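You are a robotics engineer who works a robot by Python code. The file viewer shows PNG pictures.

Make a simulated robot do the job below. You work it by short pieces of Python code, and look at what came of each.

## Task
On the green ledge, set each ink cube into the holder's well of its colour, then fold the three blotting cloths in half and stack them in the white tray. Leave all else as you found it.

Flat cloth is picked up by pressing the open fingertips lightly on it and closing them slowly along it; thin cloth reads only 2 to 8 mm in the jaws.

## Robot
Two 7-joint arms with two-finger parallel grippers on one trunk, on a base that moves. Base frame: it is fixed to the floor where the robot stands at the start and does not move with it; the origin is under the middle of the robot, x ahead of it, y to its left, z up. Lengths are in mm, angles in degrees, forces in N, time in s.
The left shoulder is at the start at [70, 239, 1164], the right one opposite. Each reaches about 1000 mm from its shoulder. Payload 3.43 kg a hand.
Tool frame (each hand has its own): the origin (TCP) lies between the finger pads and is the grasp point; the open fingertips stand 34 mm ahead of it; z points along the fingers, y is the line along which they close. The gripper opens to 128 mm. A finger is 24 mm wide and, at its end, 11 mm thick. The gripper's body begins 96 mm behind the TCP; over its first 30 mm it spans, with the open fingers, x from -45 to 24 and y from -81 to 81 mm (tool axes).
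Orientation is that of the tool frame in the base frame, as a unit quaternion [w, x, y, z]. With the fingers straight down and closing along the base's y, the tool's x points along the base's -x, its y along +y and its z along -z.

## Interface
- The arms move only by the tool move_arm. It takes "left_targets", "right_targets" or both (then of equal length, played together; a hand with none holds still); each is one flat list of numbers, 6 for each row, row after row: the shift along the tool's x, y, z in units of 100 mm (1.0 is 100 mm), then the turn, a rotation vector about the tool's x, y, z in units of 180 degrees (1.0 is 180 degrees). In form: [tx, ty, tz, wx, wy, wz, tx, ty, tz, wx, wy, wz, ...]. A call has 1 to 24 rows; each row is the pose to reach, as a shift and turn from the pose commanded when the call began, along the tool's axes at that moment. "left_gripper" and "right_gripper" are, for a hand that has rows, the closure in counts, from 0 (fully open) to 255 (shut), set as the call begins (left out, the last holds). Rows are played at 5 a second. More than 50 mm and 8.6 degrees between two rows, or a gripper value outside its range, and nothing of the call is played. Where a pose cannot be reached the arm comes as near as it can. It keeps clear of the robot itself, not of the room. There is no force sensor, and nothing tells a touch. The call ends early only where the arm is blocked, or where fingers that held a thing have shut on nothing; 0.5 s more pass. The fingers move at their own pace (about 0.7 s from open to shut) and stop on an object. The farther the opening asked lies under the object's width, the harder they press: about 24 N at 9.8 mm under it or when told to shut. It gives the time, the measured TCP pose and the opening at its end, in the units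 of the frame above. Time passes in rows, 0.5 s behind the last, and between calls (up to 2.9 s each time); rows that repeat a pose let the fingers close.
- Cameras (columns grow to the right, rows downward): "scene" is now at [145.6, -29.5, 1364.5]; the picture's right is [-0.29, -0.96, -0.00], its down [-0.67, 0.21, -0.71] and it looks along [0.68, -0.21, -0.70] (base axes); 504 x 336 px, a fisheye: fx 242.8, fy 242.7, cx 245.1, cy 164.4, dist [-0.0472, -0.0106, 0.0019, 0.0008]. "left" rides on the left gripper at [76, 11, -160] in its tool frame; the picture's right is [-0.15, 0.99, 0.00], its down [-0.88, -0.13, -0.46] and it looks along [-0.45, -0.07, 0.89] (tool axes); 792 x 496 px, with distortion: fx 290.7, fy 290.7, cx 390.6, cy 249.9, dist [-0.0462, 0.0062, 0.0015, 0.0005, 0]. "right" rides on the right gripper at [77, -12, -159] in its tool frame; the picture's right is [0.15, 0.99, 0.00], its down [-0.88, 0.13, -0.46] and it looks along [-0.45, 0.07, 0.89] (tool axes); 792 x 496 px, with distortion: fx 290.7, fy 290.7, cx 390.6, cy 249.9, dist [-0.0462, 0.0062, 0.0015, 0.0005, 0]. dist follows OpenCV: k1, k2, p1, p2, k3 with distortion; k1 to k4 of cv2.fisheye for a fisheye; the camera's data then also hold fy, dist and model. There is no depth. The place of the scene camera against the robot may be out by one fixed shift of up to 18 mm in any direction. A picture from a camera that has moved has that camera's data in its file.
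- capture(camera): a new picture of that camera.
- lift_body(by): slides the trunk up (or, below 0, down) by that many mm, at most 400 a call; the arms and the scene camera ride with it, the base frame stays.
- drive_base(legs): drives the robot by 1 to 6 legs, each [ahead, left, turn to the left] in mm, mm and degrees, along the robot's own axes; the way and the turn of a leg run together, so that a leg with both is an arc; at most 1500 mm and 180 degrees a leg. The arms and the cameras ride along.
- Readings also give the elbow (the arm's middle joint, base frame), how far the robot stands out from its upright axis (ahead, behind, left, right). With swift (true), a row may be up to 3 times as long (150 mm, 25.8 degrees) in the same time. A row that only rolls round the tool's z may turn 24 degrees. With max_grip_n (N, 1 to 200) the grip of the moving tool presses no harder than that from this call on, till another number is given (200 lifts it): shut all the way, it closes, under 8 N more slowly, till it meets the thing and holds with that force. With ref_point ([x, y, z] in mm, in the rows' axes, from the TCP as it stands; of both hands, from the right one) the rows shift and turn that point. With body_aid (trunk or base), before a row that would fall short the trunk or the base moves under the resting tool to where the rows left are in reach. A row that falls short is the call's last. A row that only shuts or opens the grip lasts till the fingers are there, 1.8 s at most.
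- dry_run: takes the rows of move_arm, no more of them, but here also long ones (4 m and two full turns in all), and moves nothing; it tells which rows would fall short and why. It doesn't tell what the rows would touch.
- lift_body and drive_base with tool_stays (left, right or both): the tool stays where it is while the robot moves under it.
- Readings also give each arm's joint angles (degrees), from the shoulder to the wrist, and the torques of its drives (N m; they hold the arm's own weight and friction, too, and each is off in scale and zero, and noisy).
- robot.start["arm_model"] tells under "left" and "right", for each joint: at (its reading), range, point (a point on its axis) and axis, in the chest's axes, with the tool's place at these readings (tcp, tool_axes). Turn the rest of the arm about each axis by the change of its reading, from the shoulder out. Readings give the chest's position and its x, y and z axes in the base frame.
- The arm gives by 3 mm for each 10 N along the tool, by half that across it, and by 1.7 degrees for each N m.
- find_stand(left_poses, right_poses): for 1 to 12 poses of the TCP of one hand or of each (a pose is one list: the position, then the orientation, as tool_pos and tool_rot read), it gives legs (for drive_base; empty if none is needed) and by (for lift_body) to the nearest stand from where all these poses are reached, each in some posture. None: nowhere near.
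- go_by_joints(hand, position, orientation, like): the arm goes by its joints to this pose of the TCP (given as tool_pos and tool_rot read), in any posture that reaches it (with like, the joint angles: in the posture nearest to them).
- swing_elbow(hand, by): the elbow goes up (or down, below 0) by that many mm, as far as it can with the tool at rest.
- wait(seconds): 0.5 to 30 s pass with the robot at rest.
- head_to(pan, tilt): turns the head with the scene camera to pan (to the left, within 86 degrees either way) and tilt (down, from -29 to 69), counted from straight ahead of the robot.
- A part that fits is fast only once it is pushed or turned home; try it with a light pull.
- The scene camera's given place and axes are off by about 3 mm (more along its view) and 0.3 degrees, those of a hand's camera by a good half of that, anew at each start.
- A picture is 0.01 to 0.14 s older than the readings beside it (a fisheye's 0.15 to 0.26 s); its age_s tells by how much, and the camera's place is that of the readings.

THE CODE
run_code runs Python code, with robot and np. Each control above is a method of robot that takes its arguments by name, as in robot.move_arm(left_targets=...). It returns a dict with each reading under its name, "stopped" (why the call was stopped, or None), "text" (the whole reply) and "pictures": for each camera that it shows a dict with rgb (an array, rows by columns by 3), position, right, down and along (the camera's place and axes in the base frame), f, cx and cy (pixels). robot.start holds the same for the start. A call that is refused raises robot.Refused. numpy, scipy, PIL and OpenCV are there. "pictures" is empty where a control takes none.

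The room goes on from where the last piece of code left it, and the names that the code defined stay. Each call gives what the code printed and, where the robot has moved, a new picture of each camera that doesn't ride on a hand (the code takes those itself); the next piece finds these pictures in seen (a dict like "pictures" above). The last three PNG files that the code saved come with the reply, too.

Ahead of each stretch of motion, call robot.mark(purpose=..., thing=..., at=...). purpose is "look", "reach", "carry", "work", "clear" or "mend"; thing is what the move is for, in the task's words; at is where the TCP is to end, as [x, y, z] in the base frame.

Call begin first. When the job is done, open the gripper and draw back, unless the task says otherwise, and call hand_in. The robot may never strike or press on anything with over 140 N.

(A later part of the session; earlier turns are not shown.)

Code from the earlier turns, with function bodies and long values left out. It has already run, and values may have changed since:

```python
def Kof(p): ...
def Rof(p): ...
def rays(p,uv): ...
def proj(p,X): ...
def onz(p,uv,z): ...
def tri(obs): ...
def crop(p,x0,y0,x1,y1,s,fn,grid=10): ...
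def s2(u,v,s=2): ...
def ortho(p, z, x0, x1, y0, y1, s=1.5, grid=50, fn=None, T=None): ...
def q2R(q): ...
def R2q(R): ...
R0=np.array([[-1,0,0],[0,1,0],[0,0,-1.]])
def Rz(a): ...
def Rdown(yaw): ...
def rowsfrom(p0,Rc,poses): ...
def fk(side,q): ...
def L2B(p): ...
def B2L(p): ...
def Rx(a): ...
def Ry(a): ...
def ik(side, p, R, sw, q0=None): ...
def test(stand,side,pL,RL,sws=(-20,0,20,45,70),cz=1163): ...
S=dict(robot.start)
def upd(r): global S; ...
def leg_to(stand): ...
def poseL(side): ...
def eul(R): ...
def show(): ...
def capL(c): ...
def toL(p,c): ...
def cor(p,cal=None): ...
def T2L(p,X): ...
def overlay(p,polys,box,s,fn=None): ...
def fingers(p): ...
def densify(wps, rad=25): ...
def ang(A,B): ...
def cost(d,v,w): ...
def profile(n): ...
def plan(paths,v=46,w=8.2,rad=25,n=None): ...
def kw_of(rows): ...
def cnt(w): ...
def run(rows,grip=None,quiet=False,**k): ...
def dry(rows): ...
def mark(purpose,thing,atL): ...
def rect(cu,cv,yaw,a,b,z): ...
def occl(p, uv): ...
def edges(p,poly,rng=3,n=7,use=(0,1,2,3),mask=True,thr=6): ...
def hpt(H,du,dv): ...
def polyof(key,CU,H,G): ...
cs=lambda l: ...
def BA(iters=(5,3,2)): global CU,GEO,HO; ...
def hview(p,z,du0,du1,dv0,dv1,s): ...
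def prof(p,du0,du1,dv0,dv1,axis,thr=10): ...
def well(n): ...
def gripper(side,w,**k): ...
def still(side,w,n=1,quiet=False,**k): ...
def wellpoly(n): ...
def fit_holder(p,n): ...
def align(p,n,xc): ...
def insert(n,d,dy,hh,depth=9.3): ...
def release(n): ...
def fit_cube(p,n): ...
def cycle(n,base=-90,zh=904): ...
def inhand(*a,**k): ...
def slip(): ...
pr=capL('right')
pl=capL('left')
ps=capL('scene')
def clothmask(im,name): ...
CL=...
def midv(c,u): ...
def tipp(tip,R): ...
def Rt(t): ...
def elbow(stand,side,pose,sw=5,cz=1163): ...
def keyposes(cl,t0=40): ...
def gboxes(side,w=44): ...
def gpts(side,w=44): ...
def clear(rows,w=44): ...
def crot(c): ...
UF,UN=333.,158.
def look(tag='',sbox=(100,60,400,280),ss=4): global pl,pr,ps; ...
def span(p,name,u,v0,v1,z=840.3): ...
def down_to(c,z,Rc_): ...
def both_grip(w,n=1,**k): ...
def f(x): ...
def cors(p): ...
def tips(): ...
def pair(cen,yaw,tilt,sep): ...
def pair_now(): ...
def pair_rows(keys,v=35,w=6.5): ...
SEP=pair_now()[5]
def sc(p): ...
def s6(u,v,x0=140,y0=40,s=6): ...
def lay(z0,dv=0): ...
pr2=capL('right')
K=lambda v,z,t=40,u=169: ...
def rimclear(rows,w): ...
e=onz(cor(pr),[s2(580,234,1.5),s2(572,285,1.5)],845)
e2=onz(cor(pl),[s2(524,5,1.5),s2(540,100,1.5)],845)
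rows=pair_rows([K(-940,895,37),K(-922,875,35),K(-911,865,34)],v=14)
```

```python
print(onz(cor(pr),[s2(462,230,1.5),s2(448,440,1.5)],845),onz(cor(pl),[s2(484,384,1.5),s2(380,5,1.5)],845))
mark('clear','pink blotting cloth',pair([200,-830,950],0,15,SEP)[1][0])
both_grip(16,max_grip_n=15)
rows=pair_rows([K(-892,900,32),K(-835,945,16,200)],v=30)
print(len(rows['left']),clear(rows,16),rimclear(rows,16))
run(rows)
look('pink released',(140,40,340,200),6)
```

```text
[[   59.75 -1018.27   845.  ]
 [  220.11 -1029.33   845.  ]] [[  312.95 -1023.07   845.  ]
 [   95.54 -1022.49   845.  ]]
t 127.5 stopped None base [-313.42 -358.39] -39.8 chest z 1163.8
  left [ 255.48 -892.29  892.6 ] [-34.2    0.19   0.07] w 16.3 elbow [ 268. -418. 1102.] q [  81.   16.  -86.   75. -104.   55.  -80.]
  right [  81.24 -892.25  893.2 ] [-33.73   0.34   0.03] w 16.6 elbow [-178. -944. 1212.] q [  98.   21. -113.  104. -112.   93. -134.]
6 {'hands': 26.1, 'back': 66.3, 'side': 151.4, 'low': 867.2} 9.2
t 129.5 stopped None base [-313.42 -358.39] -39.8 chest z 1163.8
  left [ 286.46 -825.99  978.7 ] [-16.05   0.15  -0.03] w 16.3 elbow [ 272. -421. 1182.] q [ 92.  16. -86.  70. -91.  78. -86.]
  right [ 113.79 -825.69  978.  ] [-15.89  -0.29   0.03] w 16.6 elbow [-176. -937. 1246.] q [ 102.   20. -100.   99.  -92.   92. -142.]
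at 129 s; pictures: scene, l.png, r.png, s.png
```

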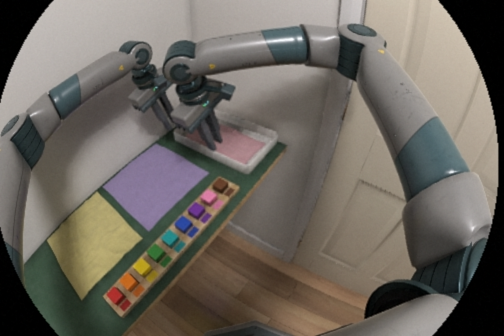

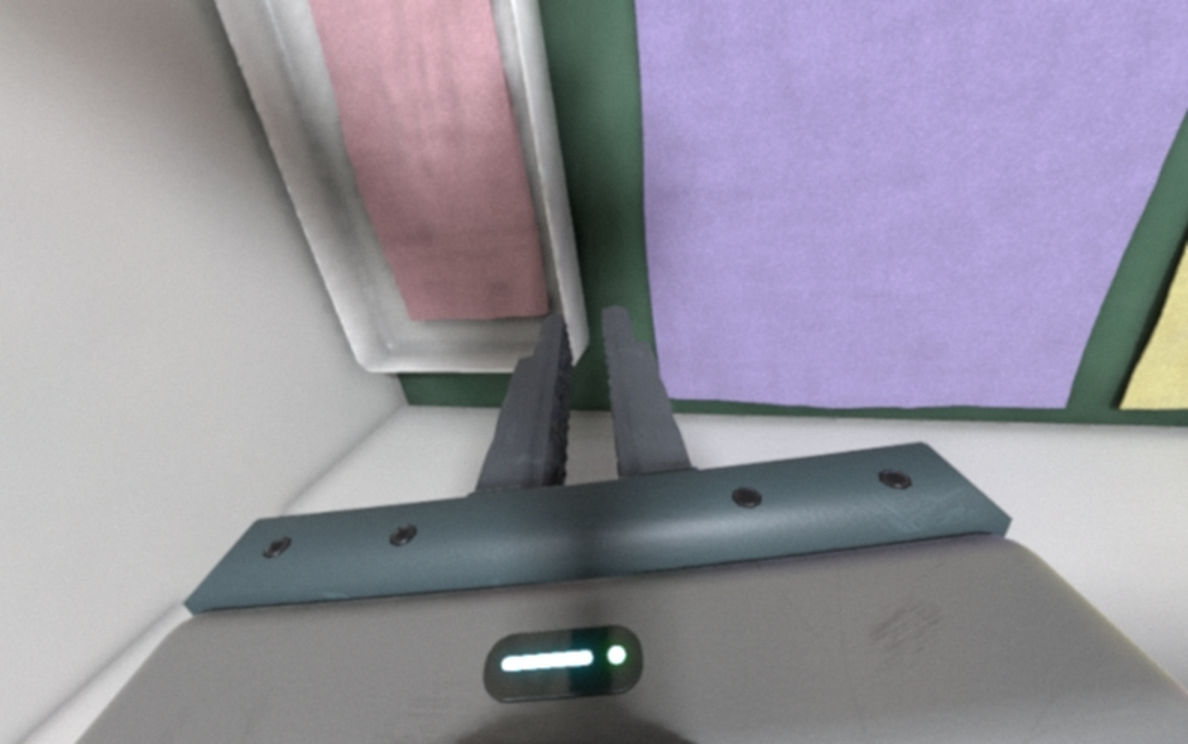

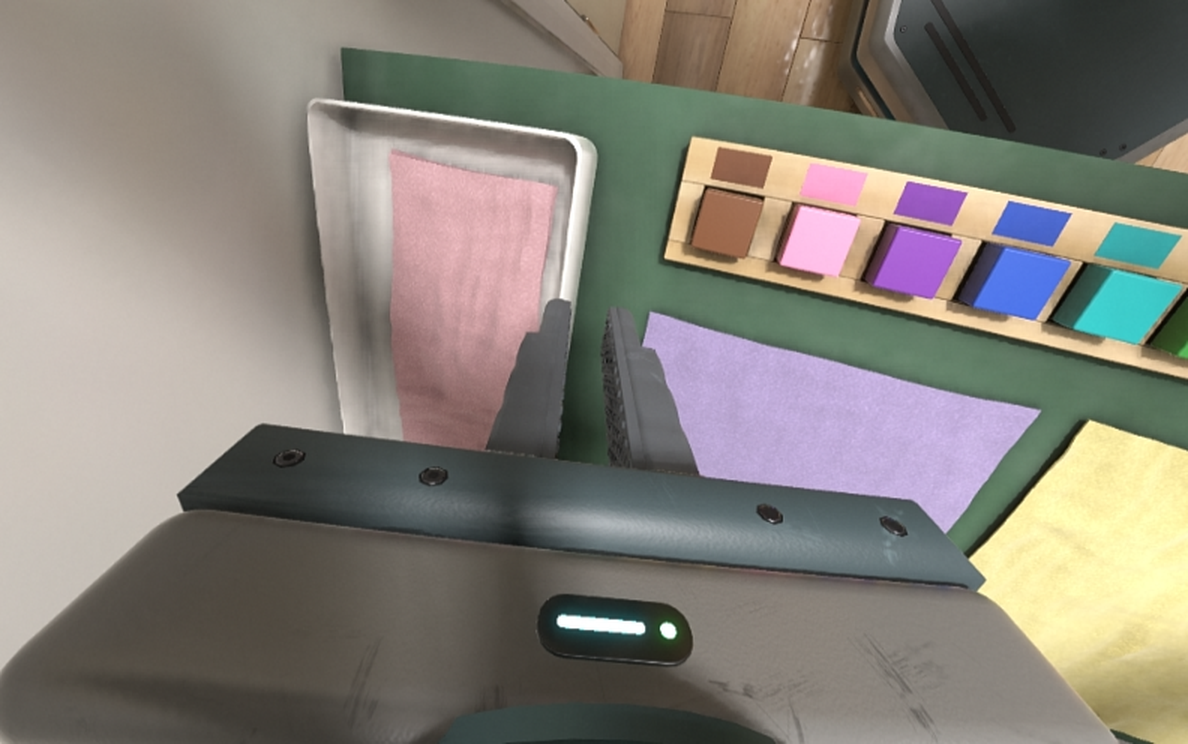

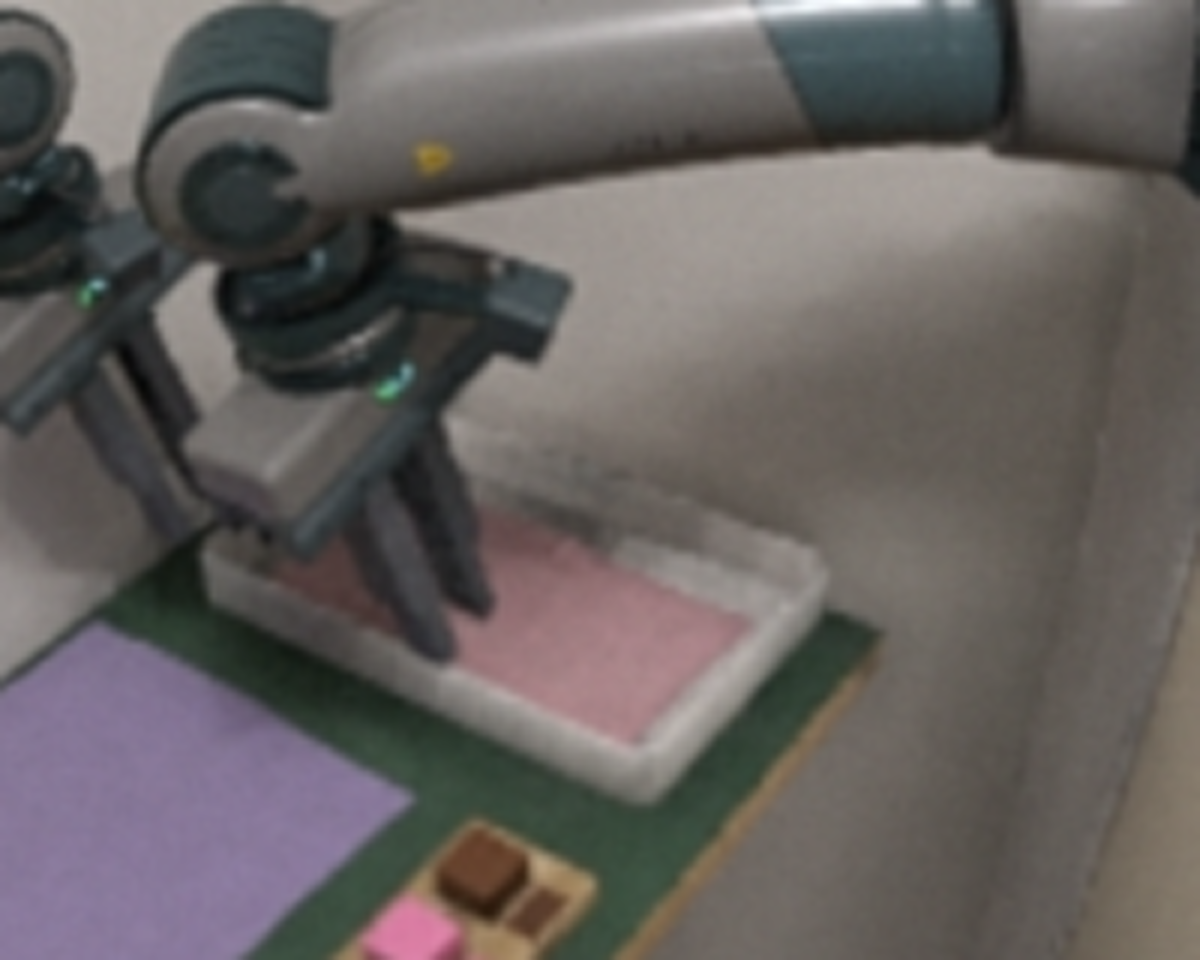

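```python
print('pink in tray',onz(cor(pr),[s2(391,153,1.5),s2(557,186,1.5)],846),onz(cor(pl),[s2(412,320,1.5),s2(547,314,1.5)],846))
for p,us in((pl,(200,250,300,333,370)),(pr,(140,150))):
    for u in us:
        a,b=span(p,'purple',u,-835,-556); print(p['cam'],u,a,b,(a+b)/2,round(midv('purple',u),1))
def hover_rows(c,mid):
    yaw=np.degrees(np.arctan2(CL[c]['vf']-CL[c]['vn'],CL[c]['uf']-CL[c]['un'])); uc=(UF+UN)/2
    return pair_rows(mid+[[uc,midv(c,uc),860,yaw,0,UF-UN]],v=42)
UF,UN=332.,157.
rows=hover_rows('purple',[[238,-720,915,-1,2,175]])
print(len(rows['left']),clear(rows),dry(rows))
mark('reach','purple blotting cloth',[UN,midv('purple',UN),875])
run(rows,{'left':44,'right':44})
look('purple hover',(40,60,340,300),4)
for p,us in((pl,(250,300,333,360)),(pr,(145,158,180,200))):
    for u in us:
        a,b=span(p,'purple',u,-835,-556); print(p['cam'],u,a,b,(a+b)/2,round(midv('purple',u),1))
```

```text
pink in tray [[   59.46 -1016.13   846.  ]
 [   62.82  -891.13   846.  ]] [[  309.6  -1018.38   846.  ]
 [  310.65  -898.15   846.  ]]
left 200 -576.5 -818.0 -697.25 -692.7
left 250 -569.5 -822.0 -695.75 -693.6
left 300 -571.5 -822.0 -696.75 -694.5
left 333 -572.5 -821.5 -697.0 -695.1
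left 370 -572.0 -821.0 -696.5 -695.7
right 140 -566.0 -816.0 -691.0 -691.6
right 150 -566.5 -816.0 -691.25 -691.8
6 {'hands': 26.9, 'back': 19.6, 'side': 208.9, 'low': 860.0} every row is in reach
t 131.6 stopped None base [-313.42 -358.39] -39.8 chest z 1162.5
  left [ 332.64 -694.25  893.5 ] [ 0.14 -0.22 -0.96] w 44.4 elbow [ 300. -355. 1152.] q [ 89.  26. -92.  77. -91.  87. -90.]
  right [ 157.18 -691.88  893.  ] [-0.14  0.22 -0.96] w 44.4 elbow [-113. -893. 1173.] q [  92.   10.  -97.   93.  -89.   83. -136.]
left 250 -569.0 -821.5 -695.25 -693.6
left 300 -571.5 -822.0 -696.75 -694.5
left 333 -572.5 -821.5 -697.0 -695.1
left 360 -572.0 -819.5 -695.75 -695.5
right 145 -565.5 -815.5 -690.5 -691.7
right 158 -566.5 -815.5 -691.0 -691.9
right 180 -567.5 -816.0 -691.75 -692.3
right 200 -567.5 -816.5 -692.0 -692.7
at 132 s; pictures: scene, l.png, r.png, s.png
```

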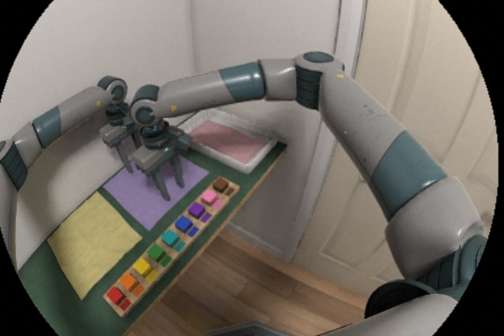

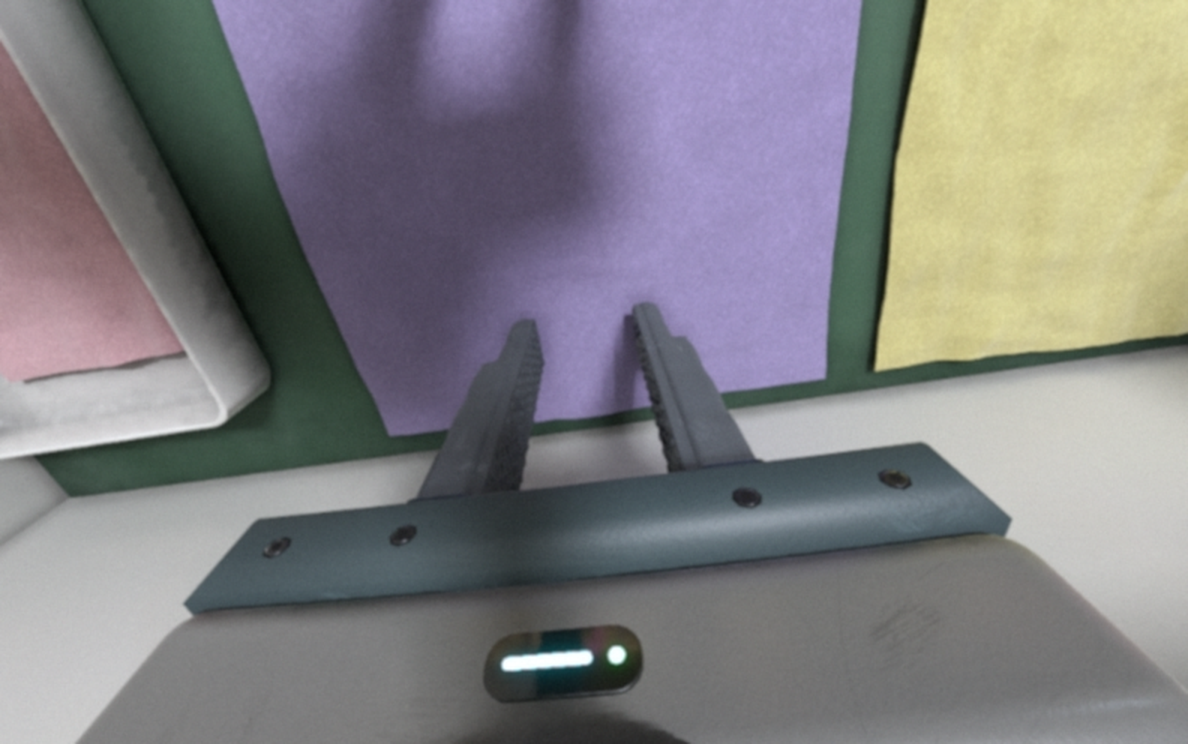

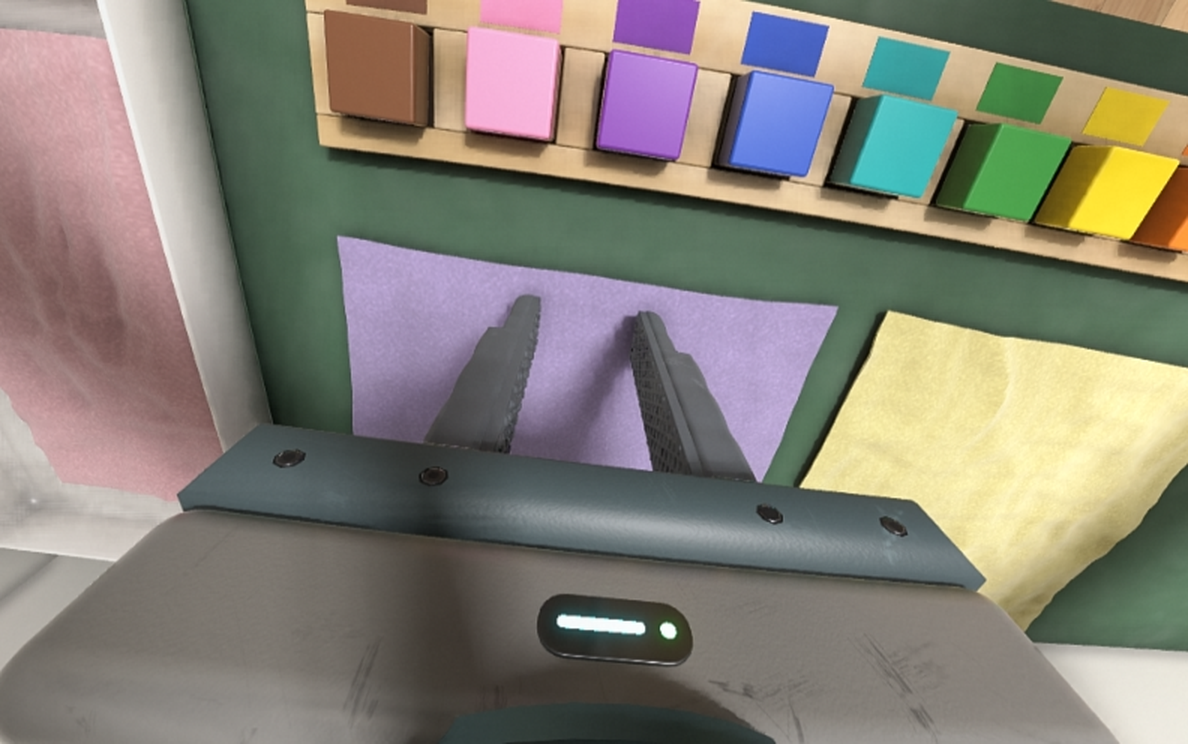

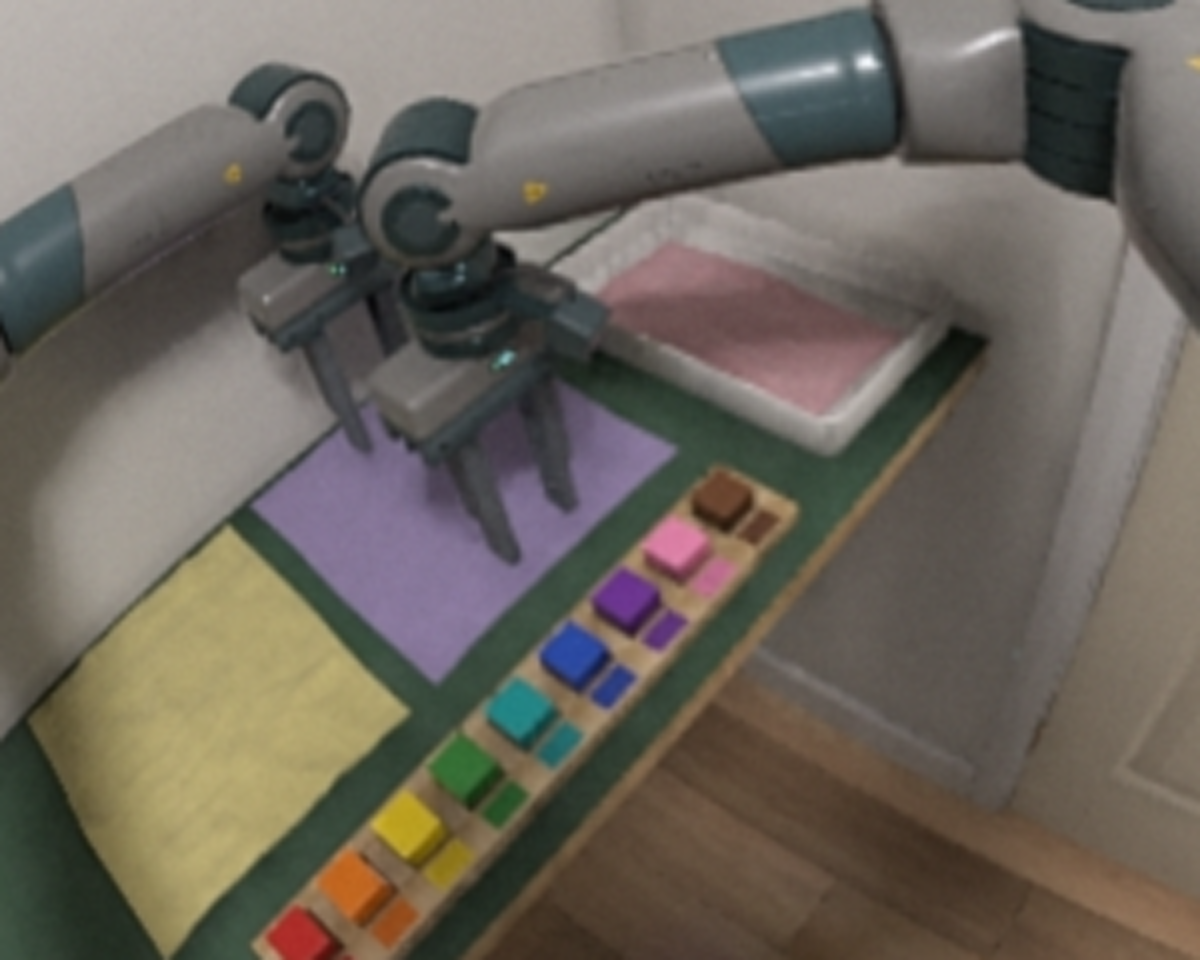

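```python
CL['purple'].update(vn=-690.5,vf=-697.5)
t0=(np.array(S['left_joint torques']),np.array(S['right_joint torques']))
down_to('purple',872,crot('purple'))
print(np.array(S['left_joint torques'])-t0[0],np.array(S['right_joint torques'])-t0[1])
assert min(poseL('left')[0][2],poseL('right')[0][2])>873.7
mark('work','purple blotting cloth',poseL('right')[0])
both_grip(0,max_grip_n=7)
look('purple pinched',(40,60,340,300),4)
```

```text
t 132.5 stopped None base [-313.42 -358.39] -39.8 chest z 1162.8
  left [ 332.33 -696.02  875.3 ] [-0.24  0.09 -1.65] w 44.0 elbow [ 300. -357. 1141.] q [ 87.  25. -93.  76. -92.  85. -91.]
  right [ 156.79 -691.94  875.5 ] [-0.25  0.21 -1.54] w 44.4 elbow [-112. -893. 1162.] q [  90.   10.  -98.   93.  -90.   82. -135.]
[-3.98 -0.48 -1.92  0.18  0.03 -0.05 -0.03] [-3.54 -0.8  -2.49  0.45  0.2  -0.09 -0.04]
t 136.4 stopped None base [-313.42 -358.39] -39.8 chest z 1162.6
  left [ 331.92 -695.99  875.3 ] [-0.1  -0.13 -1.42] w 2.2 elbow [ 299. -357. 1141.] q [ 87.  25. -93.  76. -92.  85. -91.]
  right [ 157.17 -691.17  875.5 ] [-0.01  0.11 -1.54] w 2.6 elbow [-112. -893. 1161.] q [  90.   10.  -98.   93.  -90.   82. -135.]
at 136 s; pictures: scene, l.png, r.png, s.png
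```

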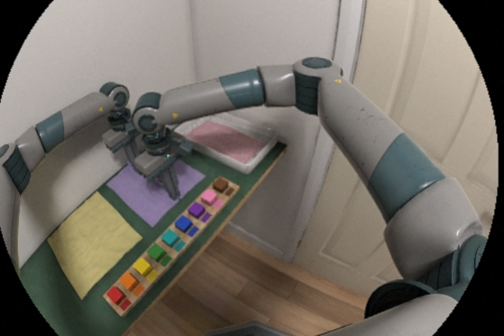

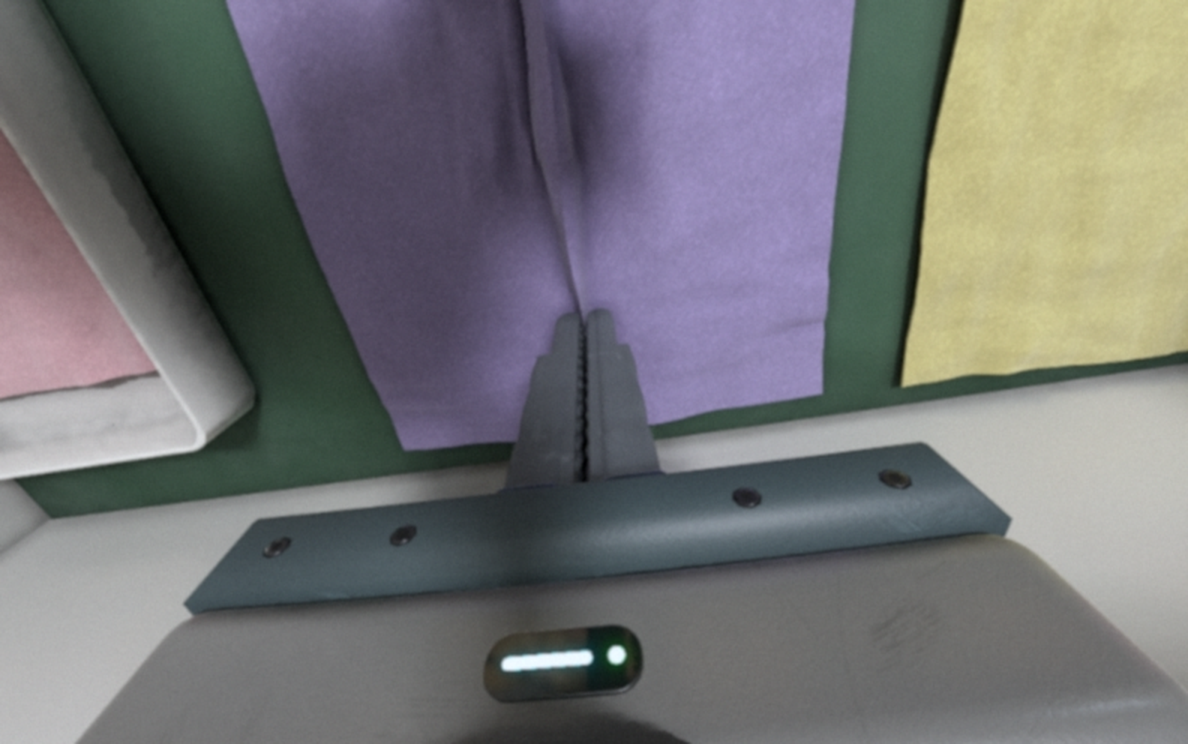

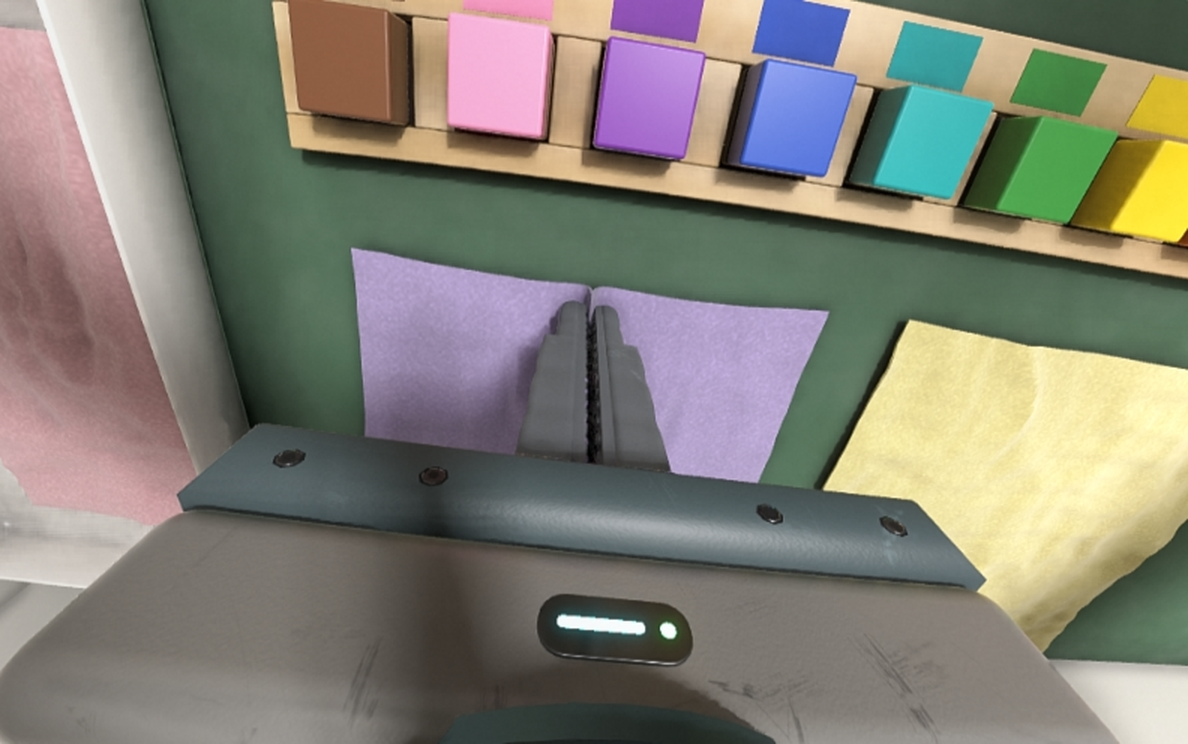

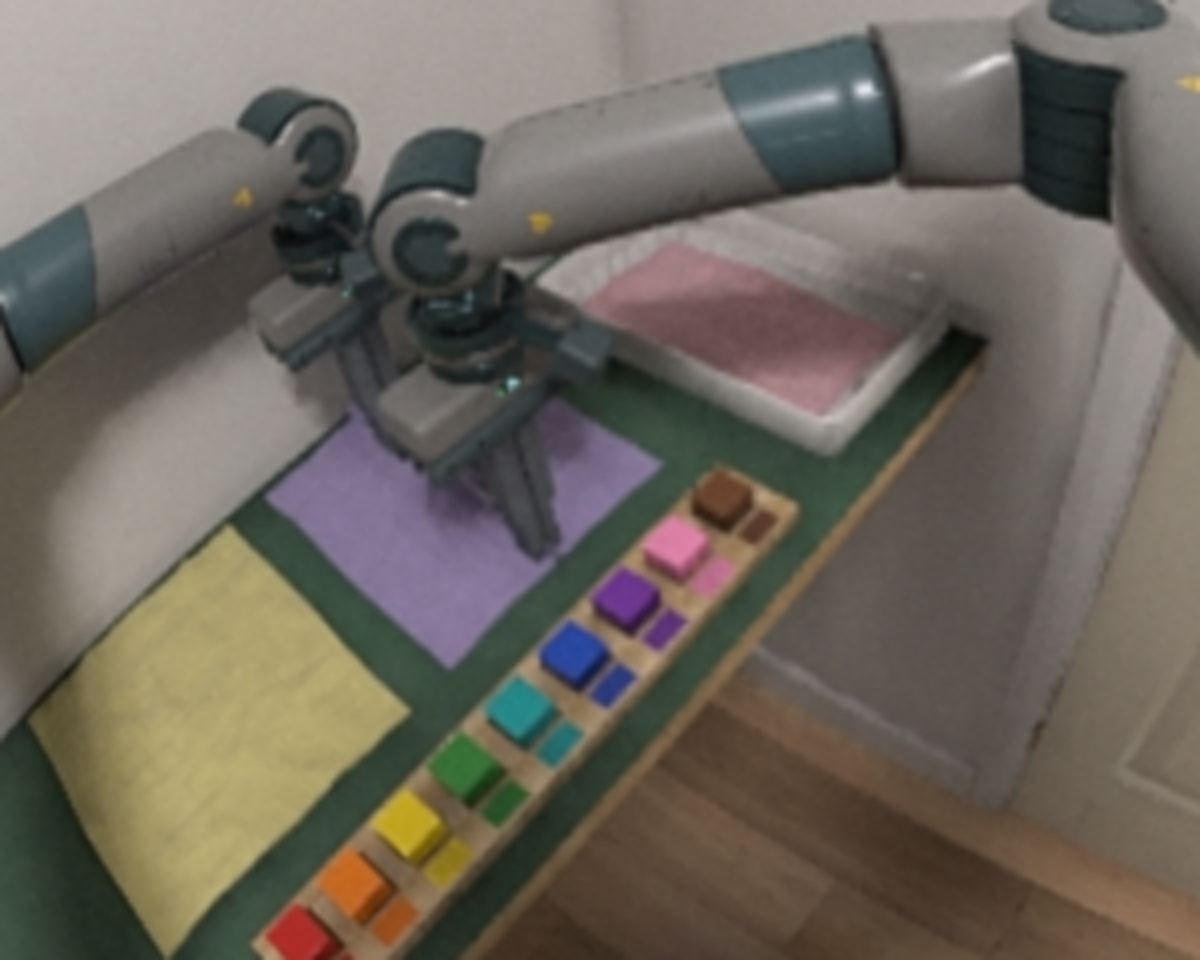

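```python
k=pair_now(); SEP=k[5]-1.5
up=[[k[0],k[1],915,k[3],0,SEP],[k[0]-4,k[1]-4,975,k[3],1,SEP]]
rows=pair_rows(up+[[222,-765,1014,-1,12,SEP],[182,-880,1015,0,28,SEP],[169,-972,1004,0,38,SEP],[169,-1022,975,0,40,SEP]],v=30)
print(len(rows['left']),clear(rows,3),dry(rows)); print(np.array([r[0]+r[1][:,2]*34 for r in rows['right']]).T.round(0))
mark('carry','purple blotting cloth',rows['right'][-1][0])
run(rows,max_grip_n=15); print(pair_now())
look('purple over tray',(140,40,340,200),6)
```

```text
18 {'hands': 25.8, 'back': 19.4, 'side': 41.4, 'low': 855.8} every row is in reach
[[  157.   158.   158.   157.   155.   150.   143.   135.   125.   114.   103.    95.    89.    84.    82.    82.    82.    82.]
 [ -691.  -691.  -691.  -692.  -694.  -708.  -734.  -764.  -793.  -822.  -851.  -881.  -911.  -941.  -970.  -997. -1015. -1022.]
 [  856.   880.   909.   938.   967.   992.  1007.  1014.  1014.  1015.  1015.  1015.  1013.  1010.  1004.   993.   980.   975.]]
t 141.9 stopped None base [-313.42 -358.39] -39.8 chest z 1163.2
  left [  254.91 -1001.01   997.9 ] [-39.94   0.13  -0.46] w 2.2 elbow [ 208. -511. 1152.] q [ 88.   1. -80.  50. -96.  56. -93.]
  right [   80.94 -1000.21   997.7 ] [-40.12  -0.21  -0.34] w 2.6 elbow [-229. -962. 1265.] q [ 107.   27. -112.   98. -112.   94. -149.]
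[  167.79 -1022.48   971.77    -0.23    40.13   173.77]
at 142 s; pictures: scene, l.png, r.png, s.png
```

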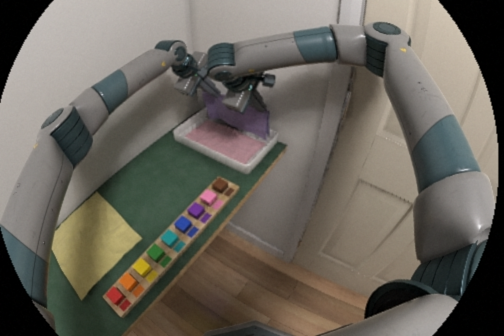

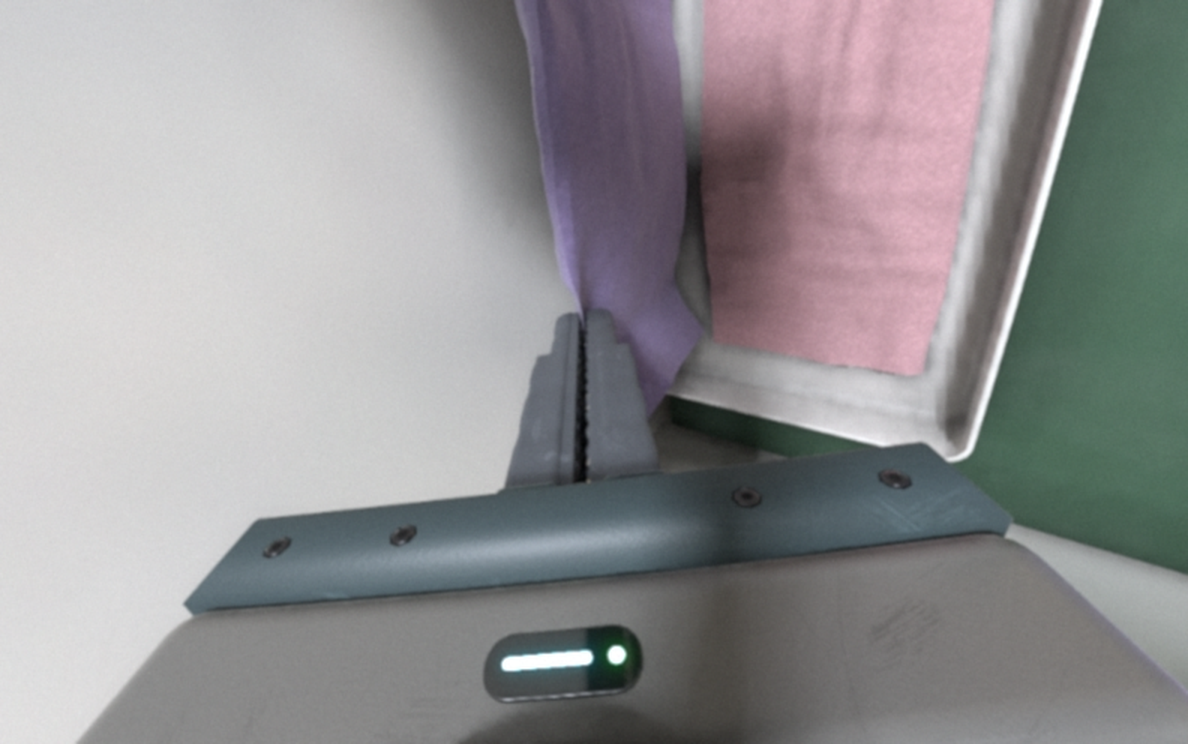

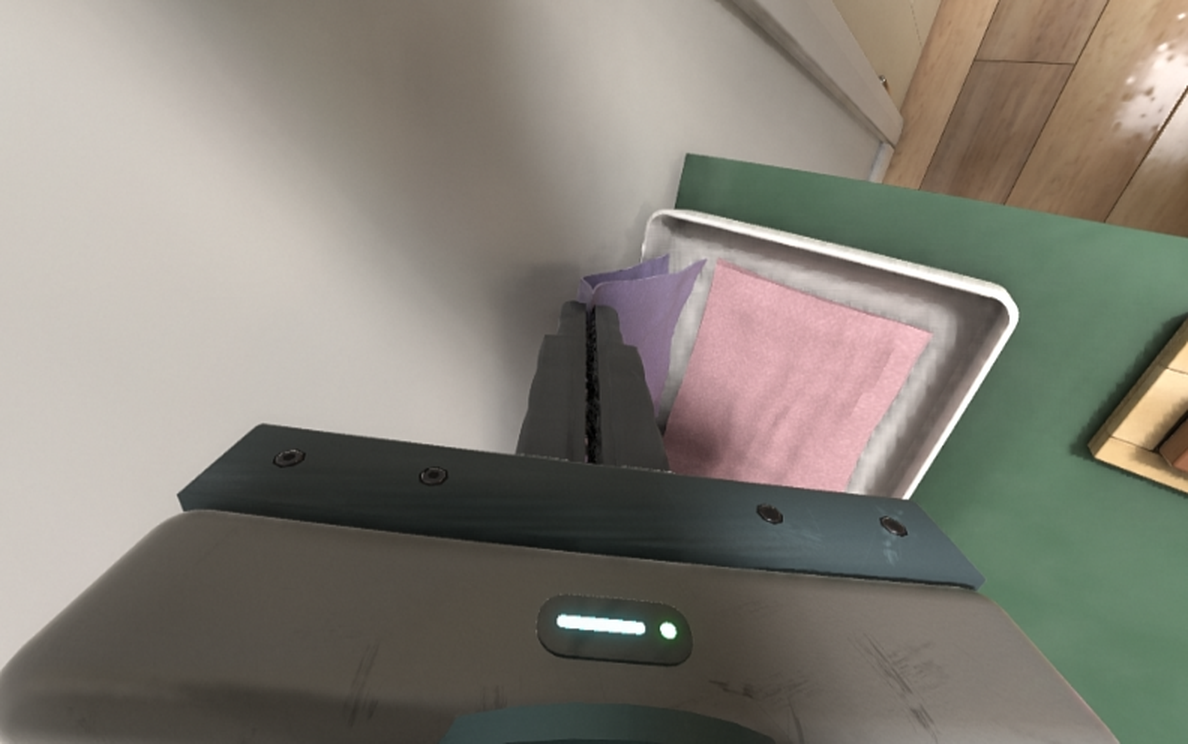

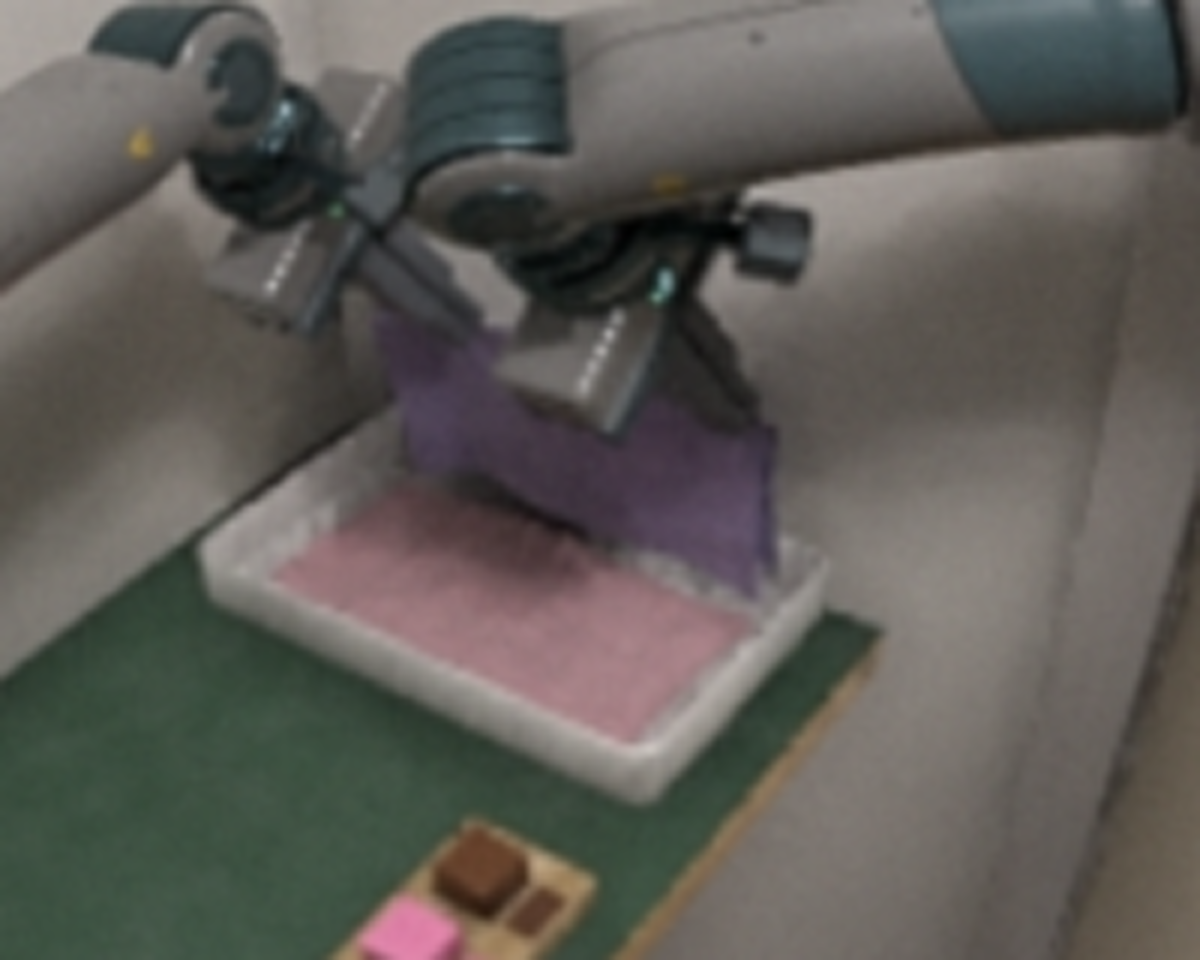

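```python
def lay_rows(dz):
    return pair_rows([K(-1029,960+dz*.5),K(-1017,956+dz*.5),K(-1000,947+dz),K(-980,934+dz,39),K(-962,919+dz,38),K(-940,895+dz,37),K(-922,875+dz,35),K(-911,865+dz,34)],v=14)
rows=lay_rows(2)
print(len(rows['left']),clear(rows,3),rimclear(rows,16))
mark('carry','purple blotting cloth',rows['right'][-1][0])
run(rows); print(pair_now())
look('purple laid',(140,40,340,200),6)
```

```text
14 {'hands': 26.5, 'back': 96.5, 'side': 36.5, 'low': 860.0} 7.8
t 145.6 stopped None base [-313.42 -358.39] -39.8 chest z 1163.2
  left [ 255.2  -890.61  895.6 ] [-34.18   0.     0.24] w 2.2 elbow [ 269. -417. 1104.] q [  82.   16.  -86.   75. -104.   55.  -79.]
  right [  81.91 -890.82  895.7 ] [-33.96  -0.01   0.13] w 2.6 elbow [-179. -945. 1207.] q [  98.   21. -111.  105. -112.   94. -134.]
[ 168.62 -909.76  867.49    0.03   33.96  173.32]
at 146 s; pictures: scene, l.png, r.png, s.png
```

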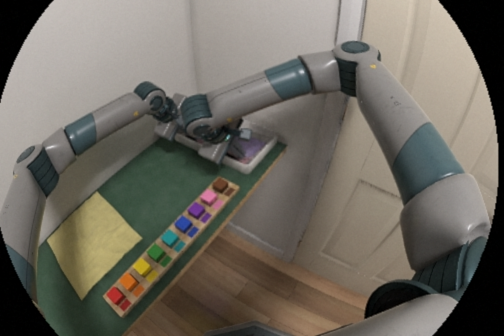

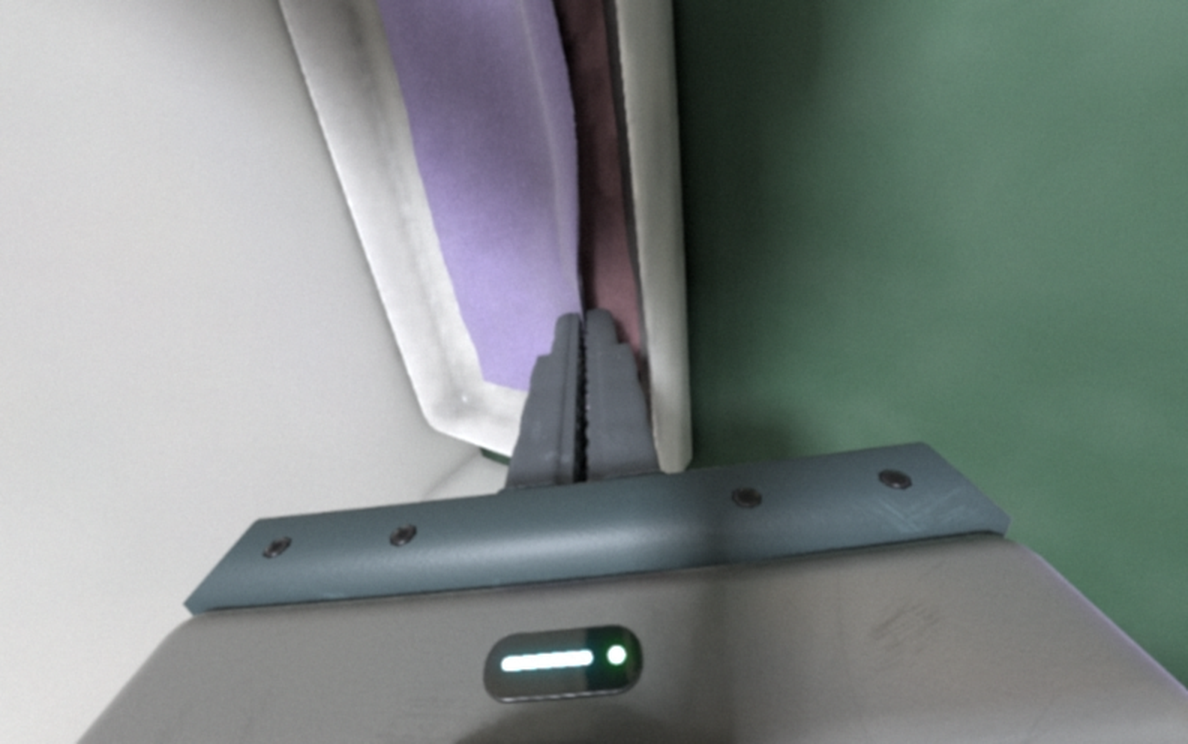

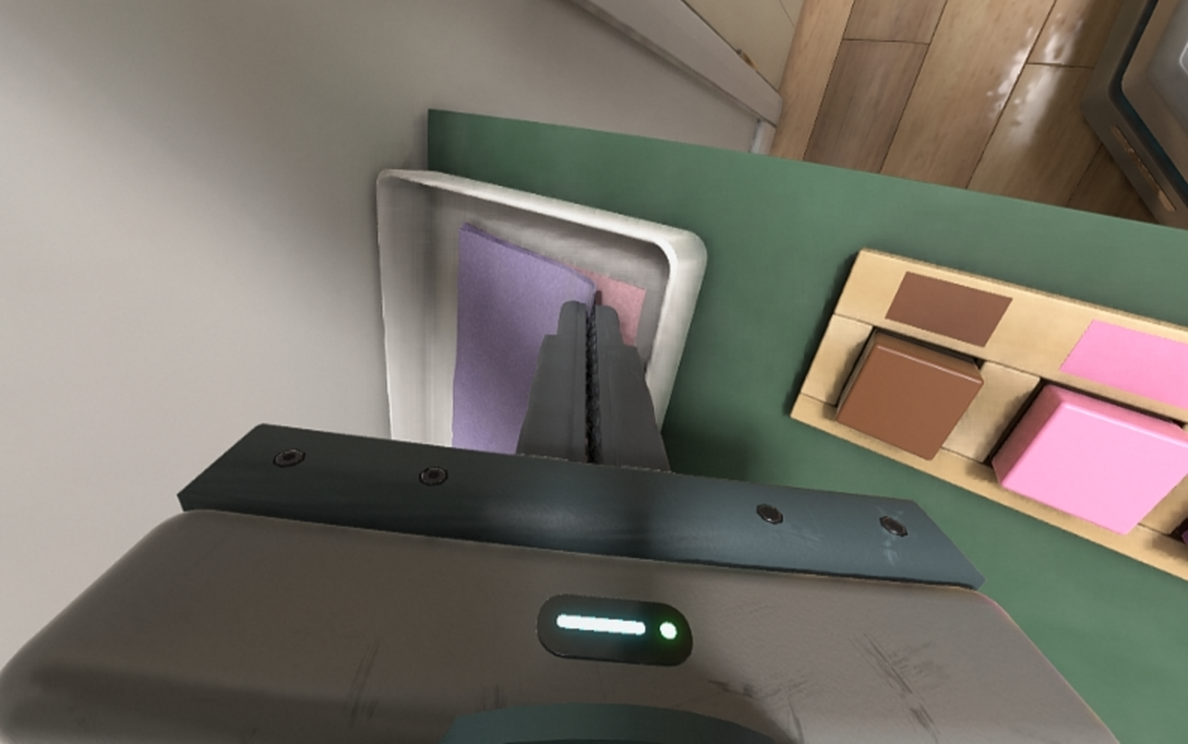

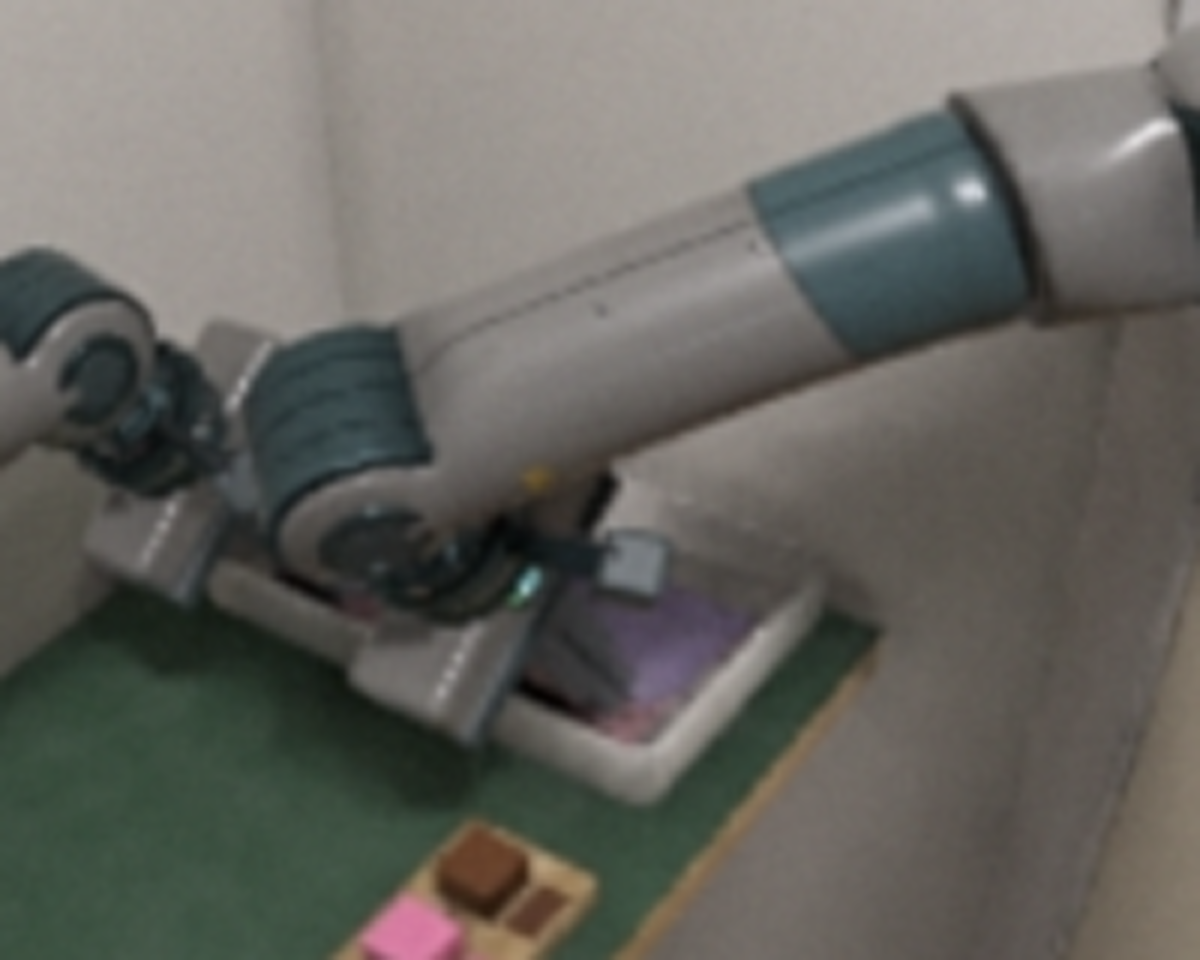

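```python
mark('clear','purple blotting cloth',pair([200,-830,950],0,15,SEP)[1][0])
both_grip(16,max_grip_n=15)
rows=pair_rows([K(-892,902,32),K(-835,945,16,200)],v=30)
run(rows)
look('purple released',(140,40,340,200),6)
rows=hover_rows('yellow',[[232,-620,945,-1,3,175],[243,-450,915,-1.4,0,175]])
print(len(rows['left']),clear(rows),dry(rows))
test((-313.4,-358.4,-39.8),'right',[UN,midv('yellow',UN),872],R0,(5,20)); test((-313.4,-358.4,-39.8),'left',[UF,midv('yellow',UF),872],R0,(0,))
```

```text
t 146.2 stopped None base [-313.42 -358.39] -39.8 chest z 1163.2
  left [ 255.02 -891.35  895.4 ] [-34.07   0.01   0.24] w 16.3 elbow [ 269. -418. 1104.] q [  82.   16.  -86.   75. -104.   55.  -79.]
  right [  81.45 -892.31  895.5 ] [-33.96  -0.01   0.13] w 16.6 elbow [-180. -945. 1207.] q [  98.   21. -111.  105. -112.   94. -134.]
t 148.0 stopped None base [-313.42 -358.39] -39.8 chest z 1163.8
  left [ 286.49 -826.19  978.3 ] [-16.05   0.15  -0.03] w 16.3 elbow [ 272. -420. 1182.] q [ 92.  16. -86.  70. -91.  78. -86.]
  right [ 113.48 -825.03  978.3 ] [-16.15   0.04   0.1 ] w 16.6 elbow [-175. -936. 1244.] q [ 102.   20. -100.   99.  -93.   93. -142.]
13 {'hands': 26.5, 'back': 19.0, 'side': 211.2, 'low': 860.0} every row is in reach
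   right 5 q [  89.  -18.  -98.   88.  -91.   83. -113.] err 0.0 elbow [  -5. -710. 1151.] wrist [ 157. -416. 1108.]
   right 20 q [  98.  -20. -106.   88.  -81.   71. -114.] err 0.0 elbow [  -3. -696. 1211.] wrist [ 157. -416. 1108.]
   left 0 q [ 81.  62. -87. 112. -96.  87. -90.] err 0.0 elbow [ 299.  -85. 1128.] wrist [ 332. -421. 1108.]
at 148 s; pictures: scene, l.png, r.png, s.png
```

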